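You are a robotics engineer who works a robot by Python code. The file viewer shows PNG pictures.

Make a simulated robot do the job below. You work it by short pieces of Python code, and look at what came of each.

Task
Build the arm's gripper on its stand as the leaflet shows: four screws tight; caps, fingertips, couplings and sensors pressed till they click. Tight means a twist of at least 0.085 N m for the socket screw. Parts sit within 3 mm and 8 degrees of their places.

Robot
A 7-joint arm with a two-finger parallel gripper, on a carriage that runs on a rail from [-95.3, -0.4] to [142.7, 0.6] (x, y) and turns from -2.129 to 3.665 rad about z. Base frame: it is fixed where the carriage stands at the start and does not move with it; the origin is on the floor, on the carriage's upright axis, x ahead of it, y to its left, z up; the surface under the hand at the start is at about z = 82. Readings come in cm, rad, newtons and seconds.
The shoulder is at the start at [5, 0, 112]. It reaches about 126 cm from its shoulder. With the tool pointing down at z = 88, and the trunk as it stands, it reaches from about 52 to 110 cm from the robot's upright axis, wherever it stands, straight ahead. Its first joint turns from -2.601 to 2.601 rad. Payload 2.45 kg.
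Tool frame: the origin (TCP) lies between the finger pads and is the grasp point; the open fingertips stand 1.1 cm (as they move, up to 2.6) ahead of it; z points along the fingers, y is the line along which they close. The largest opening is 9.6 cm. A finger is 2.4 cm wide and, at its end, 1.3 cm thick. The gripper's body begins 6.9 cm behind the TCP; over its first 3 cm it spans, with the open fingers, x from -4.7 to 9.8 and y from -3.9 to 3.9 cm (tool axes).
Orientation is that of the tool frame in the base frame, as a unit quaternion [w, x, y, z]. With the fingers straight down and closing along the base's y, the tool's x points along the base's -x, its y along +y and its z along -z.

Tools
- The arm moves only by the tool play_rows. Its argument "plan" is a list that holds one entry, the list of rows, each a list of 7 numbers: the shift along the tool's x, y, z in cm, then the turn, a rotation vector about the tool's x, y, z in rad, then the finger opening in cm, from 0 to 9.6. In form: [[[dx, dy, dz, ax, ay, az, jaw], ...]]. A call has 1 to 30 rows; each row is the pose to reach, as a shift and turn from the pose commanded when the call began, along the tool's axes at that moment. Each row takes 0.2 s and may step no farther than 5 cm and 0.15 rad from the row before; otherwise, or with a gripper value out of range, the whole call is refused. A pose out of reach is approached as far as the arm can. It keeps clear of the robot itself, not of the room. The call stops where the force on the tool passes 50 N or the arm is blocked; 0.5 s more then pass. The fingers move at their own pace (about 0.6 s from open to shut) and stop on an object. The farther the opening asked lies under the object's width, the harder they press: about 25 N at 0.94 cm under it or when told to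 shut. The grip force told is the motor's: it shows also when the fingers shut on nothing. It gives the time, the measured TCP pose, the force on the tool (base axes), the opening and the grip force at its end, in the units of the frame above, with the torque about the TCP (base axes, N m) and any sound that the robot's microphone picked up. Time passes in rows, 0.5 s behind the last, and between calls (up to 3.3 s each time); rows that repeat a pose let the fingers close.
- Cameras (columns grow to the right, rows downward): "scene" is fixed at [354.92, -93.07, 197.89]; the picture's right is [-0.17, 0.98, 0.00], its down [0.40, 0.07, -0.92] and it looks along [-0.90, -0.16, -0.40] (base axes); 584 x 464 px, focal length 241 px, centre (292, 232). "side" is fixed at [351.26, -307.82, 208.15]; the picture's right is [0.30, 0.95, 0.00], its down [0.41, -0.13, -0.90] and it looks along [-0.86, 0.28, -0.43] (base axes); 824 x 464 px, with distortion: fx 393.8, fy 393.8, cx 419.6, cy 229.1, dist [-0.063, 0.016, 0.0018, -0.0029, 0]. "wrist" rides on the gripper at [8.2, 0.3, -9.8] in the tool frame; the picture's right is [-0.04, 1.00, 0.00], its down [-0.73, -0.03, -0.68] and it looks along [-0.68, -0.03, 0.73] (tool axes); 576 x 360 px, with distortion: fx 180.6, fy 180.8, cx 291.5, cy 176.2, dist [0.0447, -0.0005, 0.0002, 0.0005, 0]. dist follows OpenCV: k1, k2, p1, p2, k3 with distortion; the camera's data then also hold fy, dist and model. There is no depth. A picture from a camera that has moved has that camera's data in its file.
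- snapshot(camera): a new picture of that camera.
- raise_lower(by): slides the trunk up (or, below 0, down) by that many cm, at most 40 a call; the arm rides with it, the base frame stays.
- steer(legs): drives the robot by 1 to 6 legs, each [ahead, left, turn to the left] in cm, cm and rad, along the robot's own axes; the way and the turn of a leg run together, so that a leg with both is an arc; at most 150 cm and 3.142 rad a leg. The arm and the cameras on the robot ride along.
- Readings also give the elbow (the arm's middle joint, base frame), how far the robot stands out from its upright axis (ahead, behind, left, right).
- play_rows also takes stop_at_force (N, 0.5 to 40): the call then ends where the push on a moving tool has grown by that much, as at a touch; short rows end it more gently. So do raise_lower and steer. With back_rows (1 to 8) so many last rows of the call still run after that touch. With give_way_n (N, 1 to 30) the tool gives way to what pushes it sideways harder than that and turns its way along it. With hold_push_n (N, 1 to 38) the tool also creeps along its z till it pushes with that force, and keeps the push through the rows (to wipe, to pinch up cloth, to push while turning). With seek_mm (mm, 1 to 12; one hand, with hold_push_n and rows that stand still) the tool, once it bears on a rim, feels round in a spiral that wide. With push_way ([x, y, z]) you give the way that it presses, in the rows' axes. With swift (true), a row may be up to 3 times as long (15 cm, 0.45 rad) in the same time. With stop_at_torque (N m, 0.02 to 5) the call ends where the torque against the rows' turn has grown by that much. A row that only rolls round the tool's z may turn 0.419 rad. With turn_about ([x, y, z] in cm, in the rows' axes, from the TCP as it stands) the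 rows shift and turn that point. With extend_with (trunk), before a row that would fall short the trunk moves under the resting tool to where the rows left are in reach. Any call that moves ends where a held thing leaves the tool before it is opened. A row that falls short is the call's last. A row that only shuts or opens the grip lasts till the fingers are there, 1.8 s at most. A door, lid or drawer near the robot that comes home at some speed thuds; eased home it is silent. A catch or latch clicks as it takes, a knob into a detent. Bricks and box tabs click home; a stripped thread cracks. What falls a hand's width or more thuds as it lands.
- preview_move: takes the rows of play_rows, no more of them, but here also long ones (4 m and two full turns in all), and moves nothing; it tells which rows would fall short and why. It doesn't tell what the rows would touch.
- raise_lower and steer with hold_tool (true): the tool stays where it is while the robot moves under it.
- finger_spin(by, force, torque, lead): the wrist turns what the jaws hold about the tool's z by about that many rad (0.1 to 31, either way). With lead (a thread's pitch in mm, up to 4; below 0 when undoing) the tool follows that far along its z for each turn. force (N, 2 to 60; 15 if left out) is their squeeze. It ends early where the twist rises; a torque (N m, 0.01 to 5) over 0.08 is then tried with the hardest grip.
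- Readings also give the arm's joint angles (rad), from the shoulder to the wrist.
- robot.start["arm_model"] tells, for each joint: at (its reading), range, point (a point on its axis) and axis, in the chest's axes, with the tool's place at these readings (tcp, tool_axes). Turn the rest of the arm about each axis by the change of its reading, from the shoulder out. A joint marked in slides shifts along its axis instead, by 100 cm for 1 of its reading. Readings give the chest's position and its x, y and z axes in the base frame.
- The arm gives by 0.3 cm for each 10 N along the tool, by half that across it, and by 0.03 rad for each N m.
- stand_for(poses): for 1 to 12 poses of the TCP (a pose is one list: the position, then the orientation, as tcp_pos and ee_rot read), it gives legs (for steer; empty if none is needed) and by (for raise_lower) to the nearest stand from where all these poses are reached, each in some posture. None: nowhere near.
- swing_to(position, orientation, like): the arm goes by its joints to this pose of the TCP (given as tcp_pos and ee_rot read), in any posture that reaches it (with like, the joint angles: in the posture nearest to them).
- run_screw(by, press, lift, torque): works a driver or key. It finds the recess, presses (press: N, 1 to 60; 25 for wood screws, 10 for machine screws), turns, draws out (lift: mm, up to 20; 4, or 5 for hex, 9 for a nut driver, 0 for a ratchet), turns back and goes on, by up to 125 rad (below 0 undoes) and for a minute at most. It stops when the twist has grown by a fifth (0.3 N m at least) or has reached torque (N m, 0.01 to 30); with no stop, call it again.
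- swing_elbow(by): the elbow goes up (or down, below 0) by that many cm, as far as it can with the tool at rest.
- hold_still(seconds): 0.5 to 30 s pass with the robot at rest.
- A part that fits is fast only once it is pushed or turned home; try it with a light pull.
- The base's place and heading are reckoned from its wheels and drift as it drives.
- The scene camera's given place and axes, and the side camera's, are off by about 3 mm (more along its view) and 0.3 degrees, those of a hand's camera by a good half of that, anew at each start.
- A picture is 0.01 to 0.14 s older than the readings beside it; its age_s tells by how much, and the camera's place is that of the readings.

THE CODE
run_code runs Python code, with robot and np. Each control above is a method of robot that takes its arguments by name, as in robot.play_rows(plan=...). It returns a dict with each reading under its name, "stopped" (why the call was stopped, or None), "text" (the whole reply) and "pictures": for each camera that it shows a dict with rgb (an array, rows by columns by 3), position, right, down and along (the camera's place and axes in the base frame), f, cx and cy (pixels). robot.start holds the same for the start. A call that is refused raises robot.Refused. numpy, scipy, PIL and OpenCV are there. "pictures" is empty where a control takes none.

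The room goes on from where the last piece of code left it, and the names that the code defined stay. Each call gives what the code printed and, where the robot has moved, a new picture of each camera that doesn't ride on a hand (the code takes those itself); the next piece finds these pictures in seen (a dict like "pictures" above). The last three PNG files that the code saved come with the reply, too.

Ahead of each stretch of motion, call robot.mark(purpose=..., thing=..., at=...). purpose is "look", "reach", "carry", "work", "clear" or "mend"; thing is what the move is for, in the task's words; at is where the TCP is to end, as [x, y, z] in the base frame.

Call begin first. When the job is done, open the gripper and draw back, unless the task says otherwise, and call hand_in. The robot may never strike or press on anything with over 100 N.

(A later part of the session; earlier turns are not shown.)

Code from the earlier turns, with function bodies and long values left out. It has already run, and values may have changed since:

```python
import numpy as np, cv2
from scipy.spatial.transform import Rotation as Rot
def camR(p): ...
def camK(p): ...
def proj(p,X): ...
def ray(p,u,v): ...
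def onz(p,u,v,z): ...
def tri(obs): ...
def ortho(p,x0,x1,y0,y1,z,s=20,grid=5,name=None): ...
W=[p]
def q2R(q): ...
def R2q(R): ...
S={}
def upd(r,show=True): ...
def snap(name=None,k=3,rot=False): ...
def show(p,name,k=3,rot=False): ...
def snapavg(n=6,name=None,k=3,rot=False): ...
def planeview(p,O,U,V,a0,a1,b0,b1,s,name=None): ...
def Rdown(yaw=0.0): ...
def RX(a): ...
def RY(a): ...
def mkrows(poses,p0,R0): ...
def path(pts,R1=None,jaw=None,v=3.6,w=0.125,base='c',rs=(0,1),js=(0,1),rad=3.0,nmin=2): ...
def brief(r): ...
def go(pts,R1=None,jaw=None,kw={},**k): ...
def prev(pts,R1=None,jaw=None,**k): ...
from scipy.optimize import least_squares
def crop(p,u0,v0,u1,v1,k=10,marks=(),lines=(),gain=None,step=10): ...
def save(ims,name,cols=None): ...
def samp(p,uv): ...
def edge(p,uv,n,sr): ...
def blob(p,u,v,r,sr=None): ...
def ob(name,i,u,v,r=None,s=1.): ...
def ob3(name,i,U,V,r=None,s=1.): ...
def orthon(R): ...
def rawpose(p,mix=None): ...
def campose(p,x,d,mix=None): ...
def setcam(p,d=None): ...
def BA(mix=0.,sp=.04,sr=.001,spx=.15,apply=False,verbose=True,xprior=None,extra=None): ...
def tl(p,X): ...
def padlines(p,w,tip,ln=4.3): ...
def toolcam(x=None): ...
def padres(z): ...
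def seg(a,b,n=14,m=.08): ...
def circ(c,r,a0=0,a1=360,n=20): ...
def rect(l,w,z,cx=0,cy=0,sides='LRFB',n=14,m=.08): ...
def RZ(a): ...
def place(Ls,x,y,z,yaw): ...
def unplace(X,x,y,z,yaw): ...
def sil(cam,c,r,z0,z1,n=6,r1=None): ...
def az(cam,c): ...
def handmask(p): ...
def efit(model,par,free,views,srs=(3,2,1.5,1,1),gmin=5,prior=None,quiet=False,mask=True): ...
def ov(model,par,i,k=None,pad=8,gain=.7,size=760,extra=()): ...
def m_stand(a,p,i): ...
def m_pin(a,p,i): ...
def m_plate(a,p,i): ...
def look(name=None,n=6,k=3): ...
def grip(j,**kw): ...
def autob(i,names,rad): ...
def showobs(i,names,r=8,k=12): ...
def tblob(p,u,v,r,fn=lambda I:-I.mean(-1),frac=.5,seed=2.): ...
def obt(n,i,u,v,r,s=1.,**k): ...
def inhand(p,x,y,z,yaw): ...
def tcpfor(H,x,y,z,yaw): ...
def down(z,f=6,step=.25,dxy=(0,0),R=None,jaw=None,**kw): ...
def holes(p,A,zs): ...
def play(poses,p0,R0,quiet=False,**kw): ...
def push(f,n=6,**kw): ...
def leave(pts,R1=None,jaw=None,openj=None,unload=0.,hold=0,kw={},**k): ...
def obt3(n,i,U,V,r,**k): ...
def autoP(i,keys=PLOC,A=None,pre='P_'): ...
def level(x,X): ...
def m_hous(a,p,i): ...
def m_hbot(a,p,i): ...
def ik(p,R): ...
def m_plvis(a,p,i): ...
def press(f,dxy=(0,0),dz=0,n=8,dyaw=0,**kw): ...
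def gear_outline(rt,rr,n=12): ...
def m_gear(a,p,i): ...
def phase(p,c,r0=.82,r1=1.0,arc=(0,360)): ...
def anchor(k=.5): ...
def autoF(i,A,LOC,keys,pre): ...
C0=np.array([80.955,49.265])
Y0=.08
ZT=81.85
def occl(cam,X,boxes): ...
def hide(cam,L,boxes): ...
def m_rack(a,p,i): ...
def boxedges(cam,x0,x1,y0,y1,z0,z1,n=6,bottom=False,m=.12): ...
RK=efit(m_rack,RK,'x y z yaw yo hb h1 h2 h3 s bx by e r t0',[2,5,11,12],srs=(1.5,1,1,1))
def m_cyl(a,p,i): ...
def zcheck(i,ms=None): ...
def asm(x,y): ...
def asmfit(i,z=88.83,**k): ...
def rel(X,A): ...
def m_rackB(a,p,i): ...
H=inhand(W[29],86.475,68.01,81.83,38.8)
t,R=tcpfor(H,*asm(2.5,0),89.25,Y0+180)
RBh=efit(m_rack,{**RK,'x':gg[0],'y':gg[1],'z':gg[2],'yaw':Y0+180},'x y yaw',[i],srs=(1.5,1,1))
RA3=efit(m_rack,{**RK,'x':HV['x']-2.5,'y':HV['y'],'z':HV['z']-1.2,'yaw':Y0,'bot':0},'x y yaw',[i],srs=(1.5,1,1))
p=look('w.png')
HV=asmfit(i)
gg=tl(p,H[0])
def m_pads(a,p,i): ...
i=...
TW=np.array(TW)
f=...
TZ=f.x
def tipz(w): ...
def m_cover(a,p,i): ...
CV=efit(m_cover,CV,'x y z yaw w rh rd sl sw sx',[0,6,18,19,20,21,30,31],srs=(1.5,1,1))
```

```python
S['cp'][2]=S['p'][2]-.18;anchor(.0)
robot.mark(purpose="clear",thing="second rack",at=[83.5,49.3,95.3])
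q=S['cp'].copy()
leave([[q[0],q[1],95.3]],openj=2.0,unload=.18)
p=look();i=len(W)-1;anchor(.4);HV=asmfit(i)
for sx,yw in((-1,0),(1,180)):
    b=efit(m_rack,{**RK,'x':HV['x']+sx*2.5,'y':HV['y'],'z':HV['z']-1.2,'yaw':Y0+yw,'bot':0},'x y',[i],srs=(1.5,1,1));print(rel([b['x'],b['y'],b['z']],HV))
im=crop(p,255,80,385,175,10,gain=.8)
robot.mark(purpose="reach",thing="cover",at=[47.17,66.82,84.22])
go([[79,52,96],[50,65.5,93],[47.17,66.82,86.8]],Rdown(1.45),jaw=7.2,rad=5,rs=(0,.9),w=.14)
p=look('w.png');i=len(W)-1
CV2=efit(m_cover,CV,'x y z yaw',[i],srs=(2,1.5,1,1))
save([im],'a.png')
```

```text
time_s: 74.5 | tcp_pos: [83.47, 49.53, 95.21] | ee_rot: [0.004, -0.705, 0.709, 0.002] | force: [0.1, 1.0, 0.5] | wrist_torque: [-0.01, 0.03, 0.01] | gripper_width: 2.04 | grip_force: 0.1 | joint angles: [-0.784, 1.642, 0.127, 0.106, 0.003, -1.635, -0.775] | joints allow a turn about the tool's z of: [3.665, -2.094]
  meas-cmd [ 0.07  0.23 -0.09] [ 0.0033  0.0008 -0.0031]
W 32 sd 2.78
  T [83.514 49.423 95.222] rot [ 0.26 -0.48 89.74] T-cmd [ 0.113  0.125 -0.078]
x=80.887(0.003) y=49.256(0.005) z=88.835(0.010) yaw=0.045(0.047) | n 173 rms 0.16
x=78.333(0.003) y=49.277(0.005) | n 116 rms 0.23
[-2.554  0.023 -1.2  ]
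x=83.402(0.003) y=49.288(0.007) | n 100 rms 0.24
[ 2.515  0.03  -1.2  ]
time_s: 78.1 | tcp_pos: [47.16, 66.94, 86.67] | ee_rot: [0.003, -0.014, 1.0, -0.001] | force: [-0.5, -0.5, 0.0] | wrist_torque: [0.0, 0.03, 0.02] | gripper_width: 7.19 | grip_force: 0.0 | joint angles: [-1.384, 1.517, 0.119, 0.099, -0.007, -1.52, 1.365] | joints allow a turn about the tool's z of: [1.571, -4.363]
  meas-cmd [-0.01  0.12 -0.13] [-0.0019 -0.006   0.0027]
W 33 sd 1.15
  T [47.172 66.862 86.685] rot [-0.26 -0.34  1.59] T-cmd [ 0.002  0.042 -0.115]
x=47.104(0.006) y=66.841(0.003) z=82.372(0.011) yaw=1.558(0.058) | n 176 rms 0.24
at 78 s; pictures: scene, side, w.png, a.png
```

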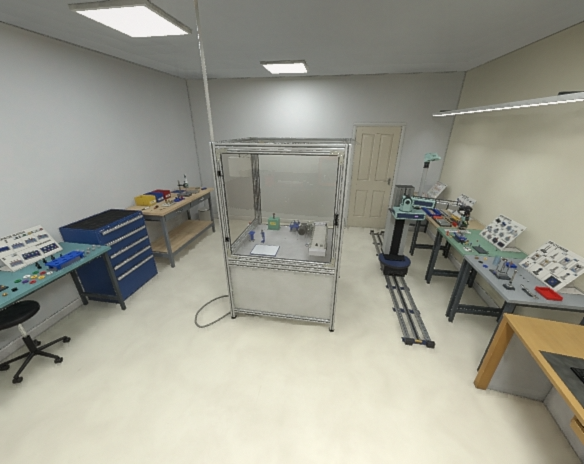

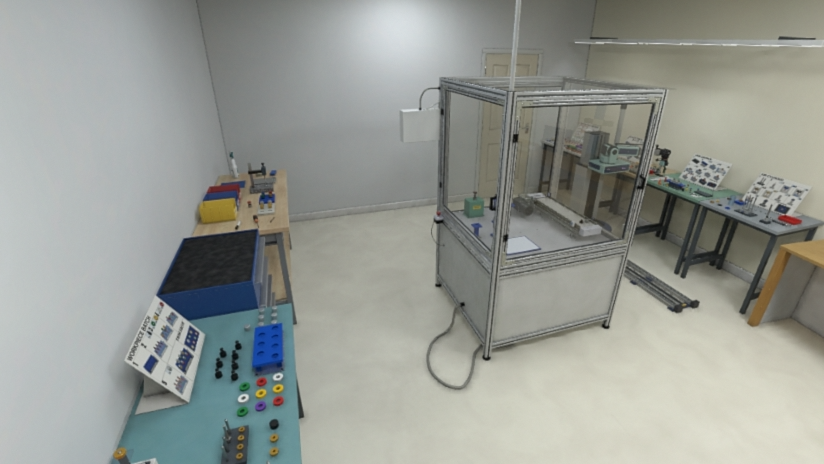

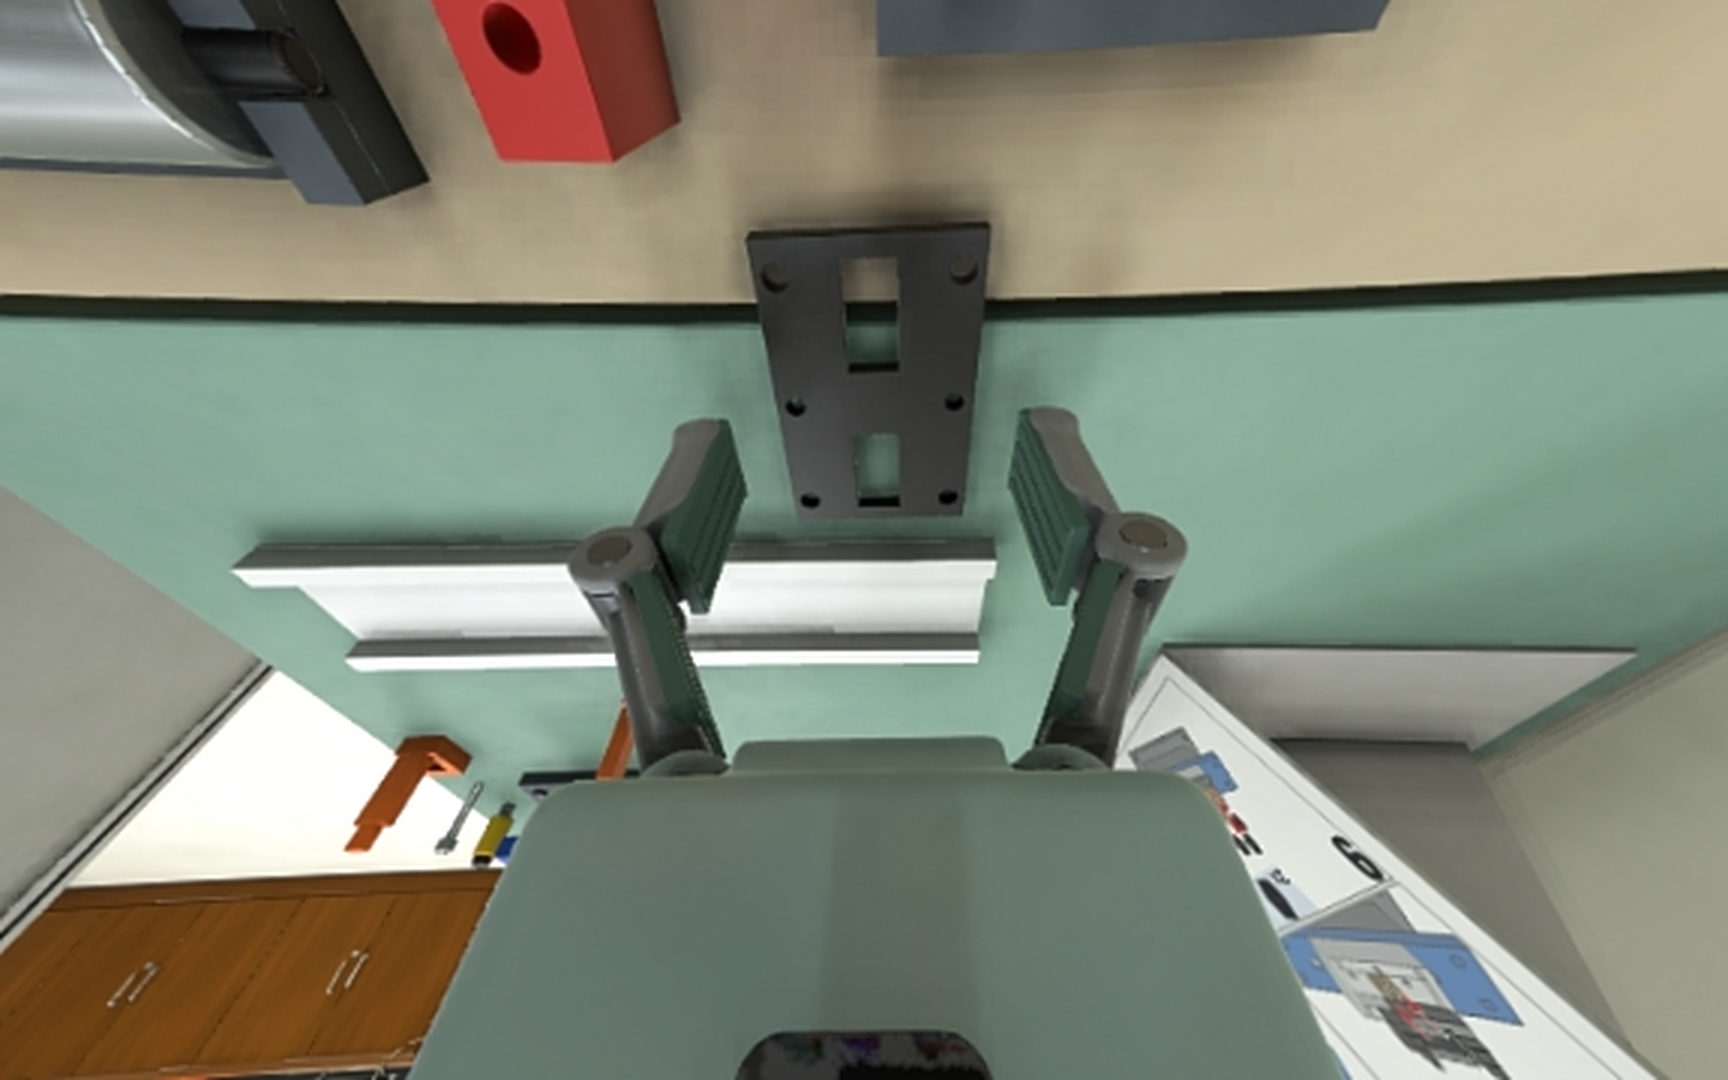

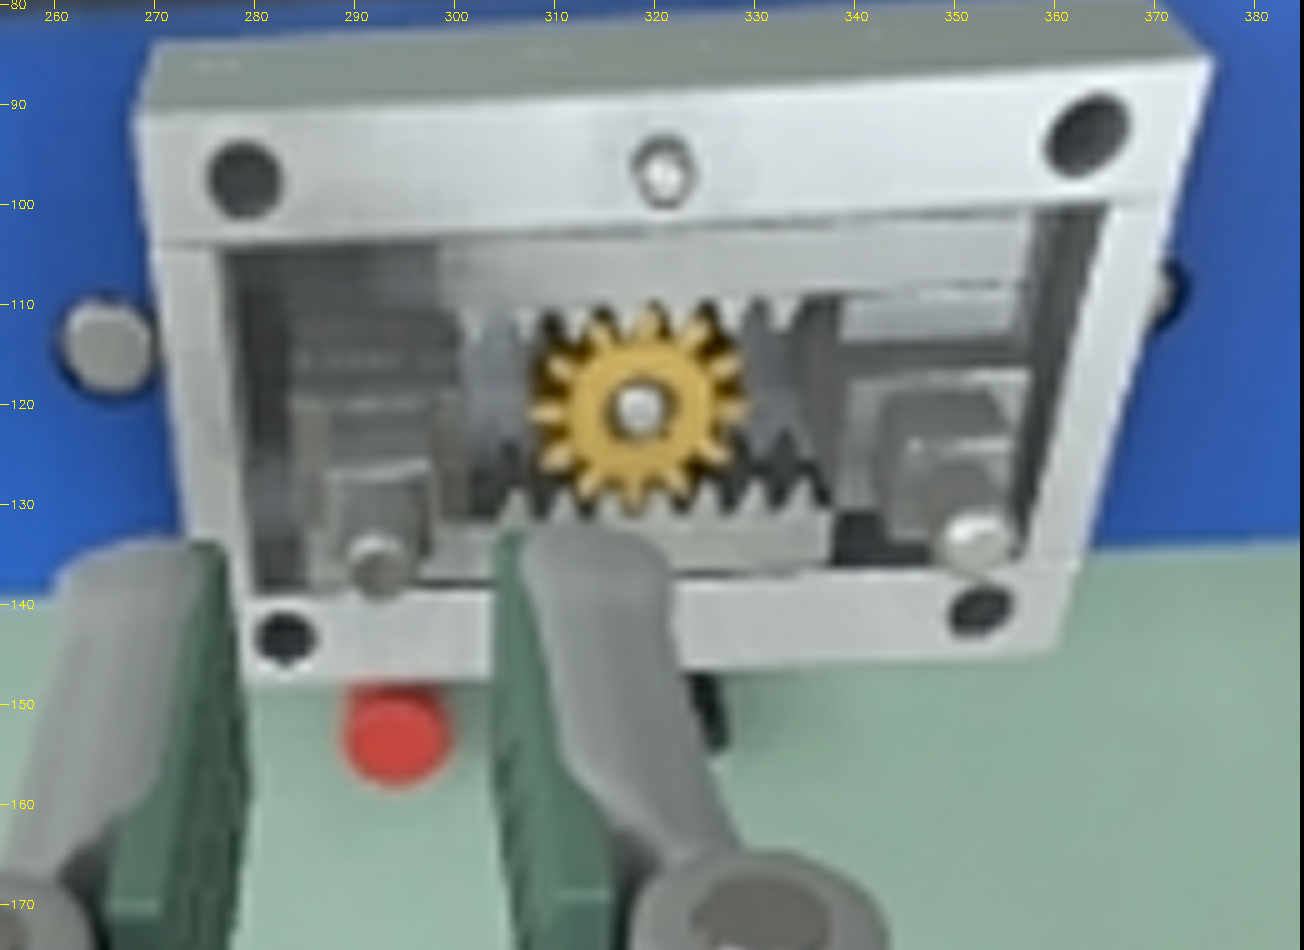

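```python
anchor(.4)
go([[47.11,66.84,85.3],[47.11,66.84,84.20]],Rdown(1.55),jaw=6.6,v=1.2,base='m')
p=look();i=len(W)-1
CV3=efit(m_cover,CV2,'x y z yaw',[i],srs=(2,1.5,1,1));print('tips under the cover top at closing',CV3['z']-(p['T'][2]-2.27))
```

```text
time_s: 79.2 | tcp_pos: [47.05, 66.78, 84.34] | ee_rot: [-0.001, -0.014, 1.0, 0.003] | force: [0.1, 0.5, 1.2] | wrist_torque: [-0.05, 0.03, -0.01] | gripper_width: 6.6 | grip_force: 0.2 | joint angles: [-1.382, 1.482, 0.119, 0.099, 0.003, -1.477, 1.363] | joints allow a turn about the tool's z of: [1.571, -4.363]
  meas-cmd [-0.05 -0.04  0.07] [ 0.0033 -0.0016  0.0024]
W 34 sd 1.9
  T [47.022 66.736 84.312] rot [0.31 0.11 1.6 ] T-cmd [-0.077 -0.086  0.043]
x=47.073(0.006) y=66.754(0.003) z=82.426(0.009) yaw=1.419(0.052) | n 180 rms 0.23
tips under the cover top at closing 0.38446971720445333
at 79 s; pictures: scene, side
```

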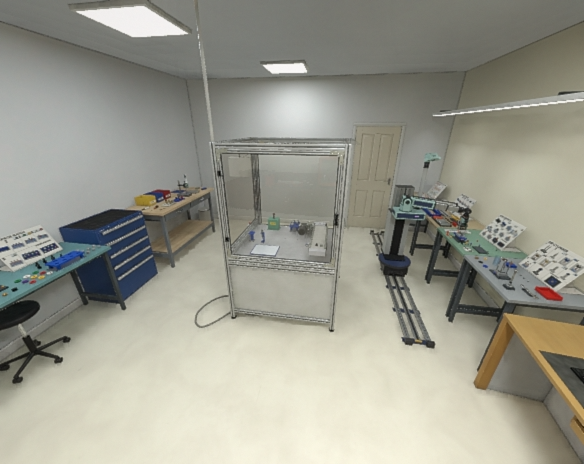

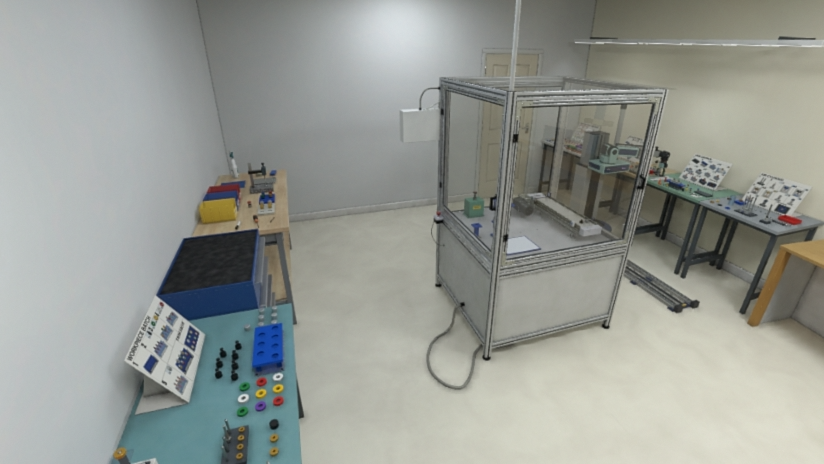

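```python
grip(4.7)
p=look();i=len(W)-1
CVg=efit(m_cover,CV3,'x y z yaw',[i],srs=(2,1.5,1,1));H=inhand(p,CVg['x'],CVg['y'],CVg['z'],CVg['yaw']);print(H[0])
H=(H[0],Rdown(0).T@RZ(CVg['yaw']-np.degrees(Rot.from_matrix(p['TR']@Rdown(0).T).as_rotvec())[2]))
t,R=tcpfor(H,*C0,91.25,Y0);print(t);anchor(.3)
robot.mark(purpose="carry",thing="cover",at=[t[0],t[1],91.2])
go([[47.3,66.7,91.5],[t[0]-9,t[1]+4.5,96],[t[0],t[1],95.8],t],R,rs=(.2,.8),rad=3.2,v=3.2)
p=look('w.png');i=len(W)-1
gg=tl(p,H[0]);CVh=efit(m_cover,{**CV,'x':gg[0],'y':gg[1],'z':gg[2],'yaw':Y0},'x y z yaw',[i],srs=(2,1.5,1,1))
PV=efit(m_plvis,dict(x=C0[0],y=C0[1],z=86.83,yaw=Y0,ends=(-1,),pin=0),'x y z yaw',[i],prior=dict(yaw=.1,z=.05))
print(rel([CVh['x'],CVh['y'],CVh['z']],PV))
```

```text
time_s: 79.7 | tcp_pos: [47.05, 66.75, 84.38] | ee_rot: [-0.001, -0.014, 1.0, 0.002] | force: [0.3, 0.0, 1.0] | mean force: [0.03, -0.48, 0.88] | wrist_torque: [-0.06, -0.04, -0.01] | gripper_width: 5.8 | grip_force: 25.1 | joint angles: [-1.382, 1.482, 0.119, 0.099, 0.002, -1.478, 1.363] | joints allow a turn about the tool's z of: [1.571, -4.363]
  meas-cmd [-0.05 -0.07  0.11] [ 0.0013 -0.0016  0.0024]
W 35 sd 3.63
  T [47.052 66.751 84.357] rot [0.21 0.15 1.58] T-cmd [-0.048 -0.07   0.088]
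x=47.100(0.006) y=66.767(0.003) z=82.463(0.010) yaw=1.348(0.054) | n 158 rms 0.24
[-0.05293403  0.00718992  1.8938167 ]
[80.90210647 49.25751795 93.1438167 ]
time_s: 83.8 | tcp_pos: [81.01, 49.45, 93.13] | ee_rot: [0.0, -0.001, 1.0, -0.002] | force: [1.0, 0.0, -1.6] | wrist_torque: [-0.01, 0.02, 0.0] | gripper_width: 5.8 | grip_force: 24.9 | joint angles: [-0.812, 1.611, 0.115, 0.099, -0.002, -1.614, 0.817] | joints allow a turn about the tool's z of: [2.094, -3.665]
  meas-cmd [ 0.11  0.19 -0.01] [-0.004  -0.     -0.0035]
W 36 sd 3.63
  T [80.997 49.379 93.088] rot [-0.24  0.02  0.13] T-cmd [ 0.095  0.122 -0.056]
x=81.050(0.006) y=49.379(0.003) z=91.193(0.010) yaw=0.044(0.057) | n 168 rms 0.27
x=80.897(0.006) y=49.291(0.011) z=86.851(0.018) yaw=0.076(0.080) | n 49 rms 0.20
[0.153 0.088 4.341]
at 84 s; pictures: scene, side, w.png
```

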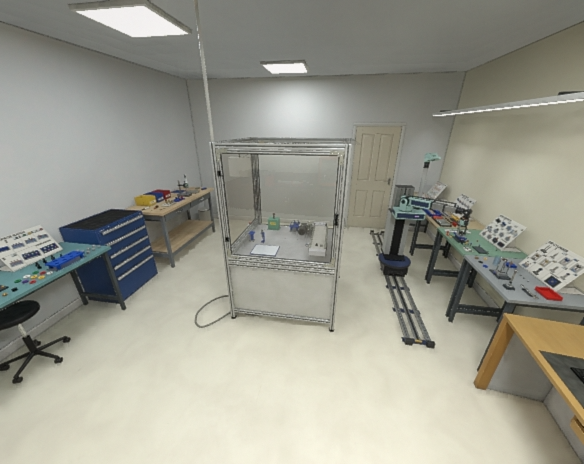

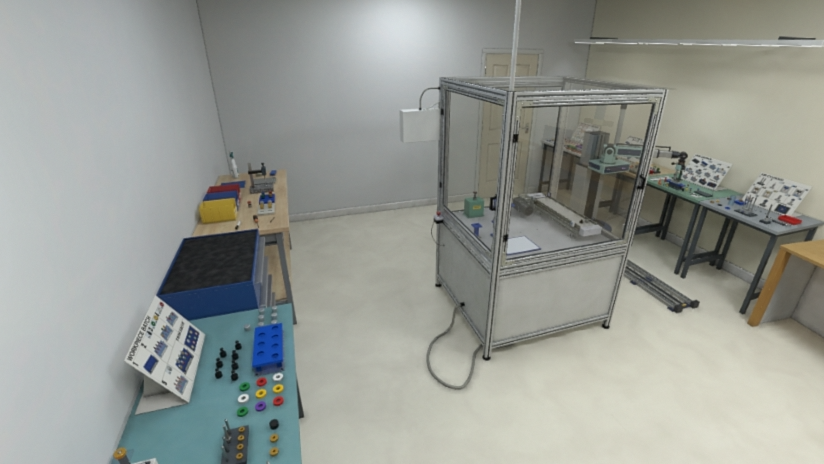

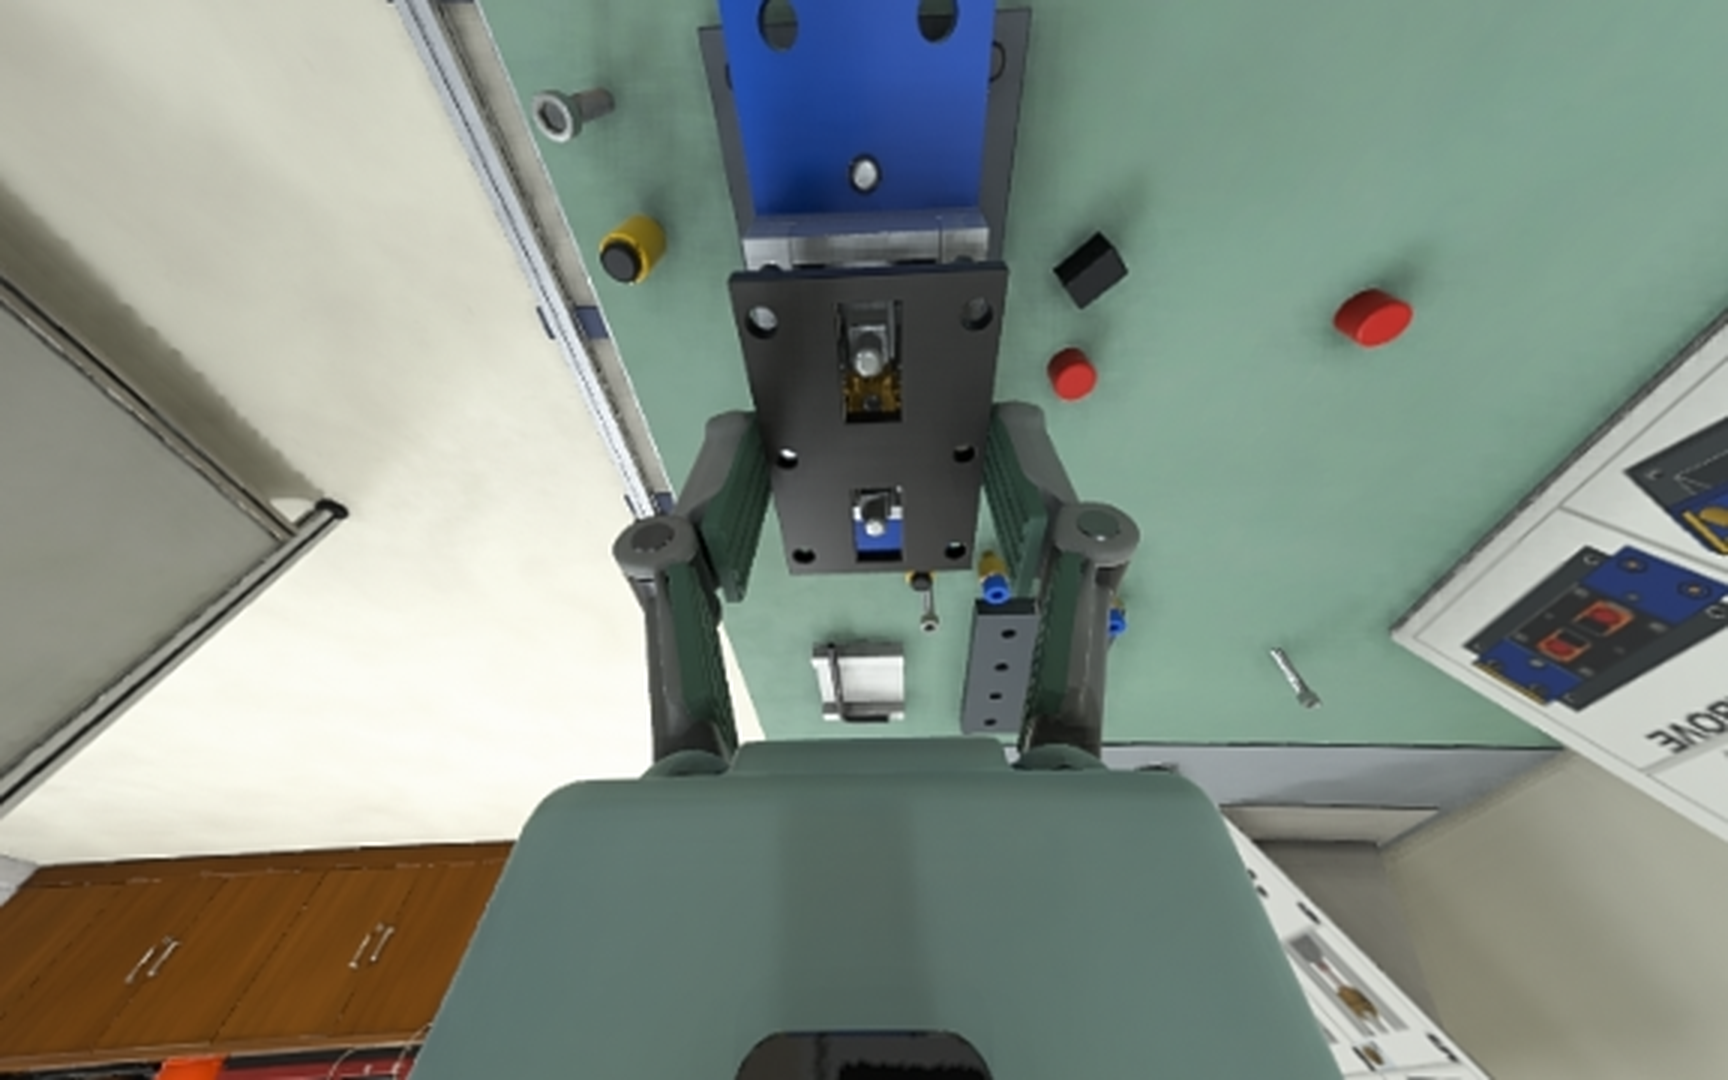

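```python
r=press(7,(-.165,-.09),n=11)
p=look('w.png');i=len(W)-1
gg=tl(p,H[0]);CVh=efit(m_cover,{**CV,'x':gg[0],'y':gg[1],'z':gg[2],'yaw':Y0},'x y z yaw',[i],srs=(2,1.5,1,1))
PV=efit(m_plvis,dict(x=C0[0],y=C0[1],z=86.83,yaw=Y0,ends=(-1,),pin=0),'x y z yaw',[i],prior=dict(yaw=.1,z=.05))
print(rel([CVh['x'],CVh['y'],CVh['z']],PV))
```

```text
time_s: 86.2 | tcp_pos: [80.94, 49.41, 91.29] | ee_rot: [-0.002, -0.001, 1.0, 0.004] | force: [0.1, 1.5, 8.8] | mean force: [0.25, -0.11, 0.64] | wrist_torque: [-0.02, 0.01, -0.05] | gripper_width: 5.8 | grip_force: 24.9 | joint angles: [-0.81, 1.585, 0.115, 0.098, 0.005, -1.581, 0.815] | joints allow a turn about the tool's z of: [2.094, -3.665]
  meas-cmd [0.2  0.24 0.21] [ 0.008   0.004  -0.0035]
W 37 sd 1.31
  T [80.894 49.389 91.256] rot [0.34 0.21 0.05] T-cmd [0.157 0.221 0.176]
x=80.950(0.006) y=49.399(0.003) z=89.347(0.010) yaw=0.016(0.057) | n 150 rms 0.27
x=80.961(0.004) y=49.380(0.010) z=86.820(0.015) yaw=0.035(0.073) | n 57 rms 0.18
[-0.011  0.019  2.527]
at 86 s; pictures: scene, side, w.png
```

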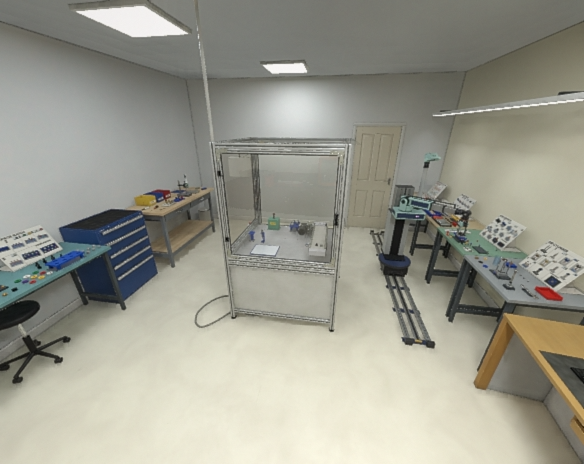

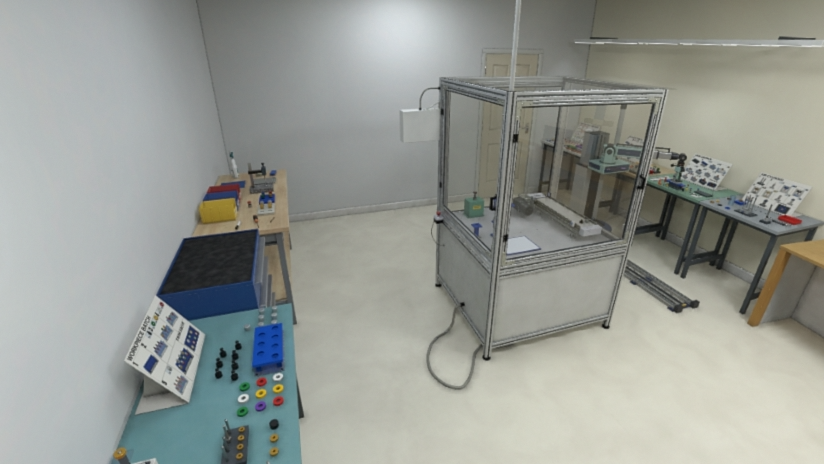

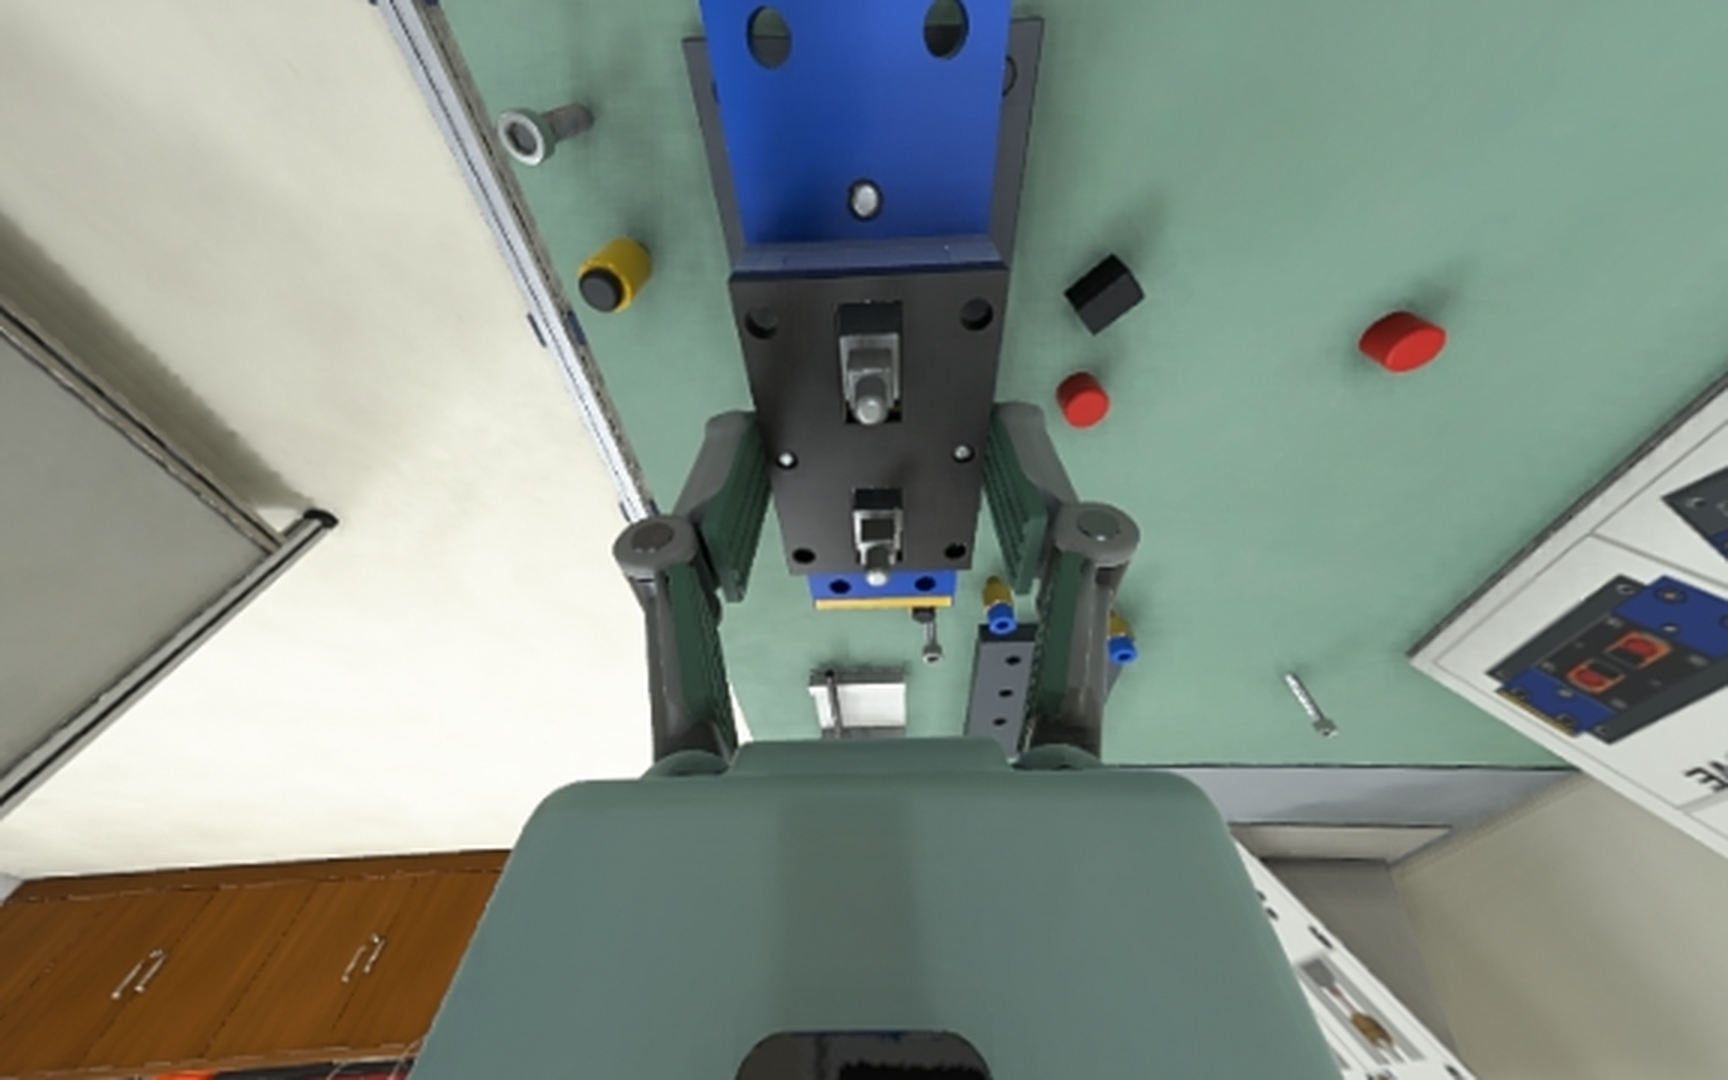

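```python
def m_screw(a,p,i):
    c=[a['x'],a['y']];cam=p['position'];A=az(cam,c);z0=a['z'];z1=z0+a['L'];z2=z1+a['hh']
    L=sil(cam,c,a['rs'],z0+.1,z1,10)+[circ([*c,z0+.03],a['rs']-.02,A+120,A+240,5)]
    L=hide(np.array(cam),L,[(c[0]-.45,c[0]+.45,c[1]-.45,c[1]+.45,z1,z2)])
    L+=sil(cam,c,a['rh'],z1,z2,4)+[circ([*c,z2-.02],a['rh']-.01,A-80,A+80,10),circ([*c,z1],a['rh'],A+95,A+135,4),circ([*c,z1],a['rh'],A+225,A+265,4)]
    return L
def T3(l): return tri([(W[i],(U+.5)/3-.5,(V+.5)/3-.5) for i,U,V in l])
for l in ([(11,446,167),(5,478,132),(26,587,243),(20,1152,12),(6,783,693)],[(31,528,437),(20,451,440),(5,859,592),(28,840,735)],[(28,1403,548),(24,1297,767),(31,576,740),(23,1268,718)],[(31,264,622),(28,1205,757),(20,196,630),(5,998,728)]): print(T3(l))
```

```text
(array([74.55007646, 41.4501747 , 85.51611363]), [[0.75, 0.47], [-0.17, 0.23], [-0.48, 0.26], [0.69, -0.11], [0.24, -0.26]])
(array([96.07061316, 51.5934718 , 85.47414999]), [[0.65, -0.07], [-1.23, 0.45], [-0.12, -0.24], [-0.01, -0.14]])
(array([103.97693664,  74.40083155,  85.56013605]), [[1.31, 0.33], [-0.24, -0.69], [0.23, 0.05], [-0.68, 0.25]])
(array([113.0851656 ,  61.51415262,  85.44233163]), [[1.44, 0.03], [-0.17, -0.51], [-0.35, -0.43], [-0.11, 0.8]])
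at 86 s; pictures: none, as the robot has not moved
```

```python
SC=dict(x=74.55,y=41.45,z=ZT,L=3.1,hh=.55,rs=.26,rh=.5)
S1=efit(m_screw,SC,'x y L hh rs rh',[5,11,12,15,16,17,6],srs=(2.5,1.5,1,1))
S2=efit(m_screw,{**S1,'x':96.07,'y':51.59},'x y L hh rs rh',[5,20,21,2],srs=(2.5,1.5,1,1))
S2=efit(m_screw,{**S1,'x':96.07,'y':51.59},'x y',[5,20,21,2],srs=(2.5,1.5,1,1))
S3=efit(m_screw,{**S1,'x':103.98,'y':74.4},'x y',[4,2,20,21,23,24,28],srs=(2.5,1.5,1,1))
S4=efit(m_screw,{**S1,'x':113.08,'y':61.5},'x y',[2,5,20,21,28],srs=(2.5,1.5,1,1))
save([ov(m_screw,S1,11,size=800),ov(m_screw,S2,21,size=600),ov(m_screw,S3,4,size=600)],'a.png')
```

```text
x=74.540(0.002) y=41.456(0.005) L=3.189(0.015) hh=0.304(0.018) rs=0.290(0.002) rh=0.481(0.002) | n 286 rms 0.22
x=96.036(0.009) y=51.693(0.006) L=3.138(0.020) hh=0.390(0.024) rs=0.278(0.004) rh=0.478(0.006) | n 183 rms 0.22
x=96.039(0.007) y=51.692(0.005) | n 180 rms 0.25
x=104.062(0.008) y=74.506(0.005) | n 231 rms 0.25
x=112.998(0.013) y=61.496(0.009) | n 135 rms 0.21
at 86 s; pictures: none, as the robot has not moved
```

```python
S1=efit(m_screw,{**S1,'L':3.0,'hh':.6,'rh':.5},'x y L hh rs rh',[5,11,12,15,16,17,6],srs=(1,.8,.8))
save([ov(m_screw,S1,11,size=700),ov(m_screw,{**S1,'x':96.04,'y':51.69},21,size=500),ov(m_screw,{**S1,'x':104.06,'y':74.5},4,size=500)],'b.png')
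```

```text
x=74.541(0.002) y=41.451(0.005) L=3.194(0.015) hh=0.460(0.021) rs=0.291(0.002) rh=0.485(0.002) | n 266 rms 0.19
at 86 s; pictures: b.png
```

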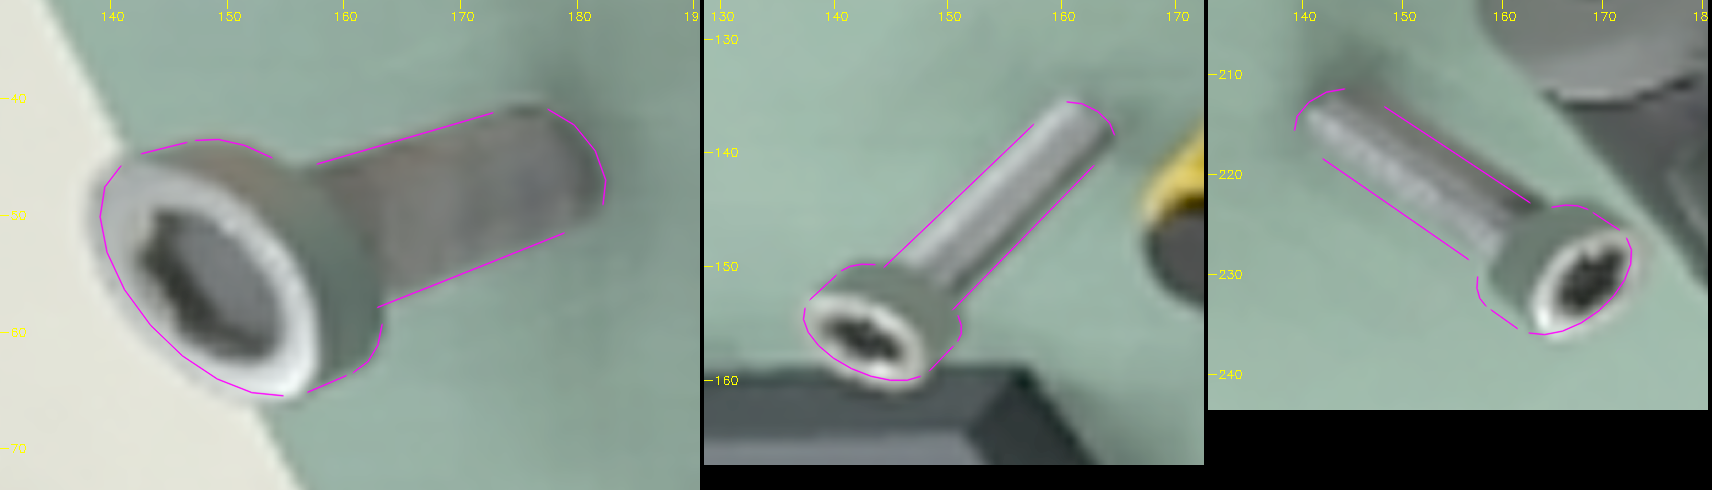

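```python
SC.update(L=3.2,hh=.58,rs=.29,rh=.49)
for s_ in (S1,S2,S3,S4): s_.update(L=3.2,hh=.58,rs=.29,rh=.49)
setcam(W[37]);S['cp']=np.array([80.8,49.2,91.256-.21])
robot.mark(purpose="clear",thing="cover",at=[80.9,49.2,94.8])
q=S['cp'].copy()
leave([[q[0],q[1],94.8]],openj=6.8,unload=.2)
p=look();i=len(W)-1;anchor(.5)
CVs=efit(m_cover,{**CV,'x':C0[0],'y':C0[1],'z':89.35,'yaw':Y0},'x y z yaw',[i],srs=(2,1.5,1,1))
robot.mark(purpose="reach",thing="screw 1",at=[74.54,41.45,87.6])
go([[77,44.5,95.5],[74.54,41.45,93],[74.54,41.45,89.6]],Rdown(10),jaw=2.4,rad=3,v=2.5,js=(0,.6))
p=look('w.png');i=len(W)-1
b=efit(m_screw,S1,'x y z',[i],srs=(2,1.5,1,1),prior=dict(z=.06))
save([ov(m_screw,b,i,size=700,pad=15)],'a.png')
```

```text
time_s: 87.7 | tcp_pos: [81.07, 49.2, 94.83] | ee_rot: [0.0, -0.001, 1.0, 0.0] | force: [0.1, 0.1, -0.2] | wrist_torque: [-0.01, 0.03, 0.01] | gripper_width: 6.78 | grip_force: 0.0 | joint angles: [-0.81, 1.637, 0.115, 0.099, -0.002, -1.639, 0.815] | joints allow a turn about the tool's z of: [2.094, -3.665]
  meas-cmd [0.27 0.   0.03] [-0.     -0.     -0.0035]
W 38 sd 2.25
  T [81.021 49.145 94.797] rot [-0.09  0.03  0.17] T-cmd [ 0.221 -0.055 -0.003]
x=80.970(0.007) y=49.296(0.004) z=89.422(0.014) yaw=0.259(0.061) | n 155 rms 0.27
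time_s: 89.7 | tcp_pos: [74.64, 41.56, 89.48] | ee_rot: [-0.001, -0.087, 0.996, 0.0] | force: [0.6, 0.1, 0.4] | wrist_torque: [-0.03, 0.04, 0.01] | gripper_width: 2.43 | grip_force: 0.0 | joint angles: [-0.799, 1.555, 0.065, 0.049, 0.002, -1.557, 0.634] | joints allow a turn about the tool's z of: [2.269, -3.491]
  meas-cmd [ 0.1   0.11 -0.12] [-0.0002  0.002  -0.0003]
W 39 sd 1.88
  T [74.603 41.515 89.496] rot [-0.03  0.12  9.98] T-cmd [ 0.063  0.065 -0.104]
x=74.585(0.031) y=41.446(0.007) z=81.819(0.052) | n 42 rms 0.28
at 90 s; pictures: scene, side, w.png, a.png
```

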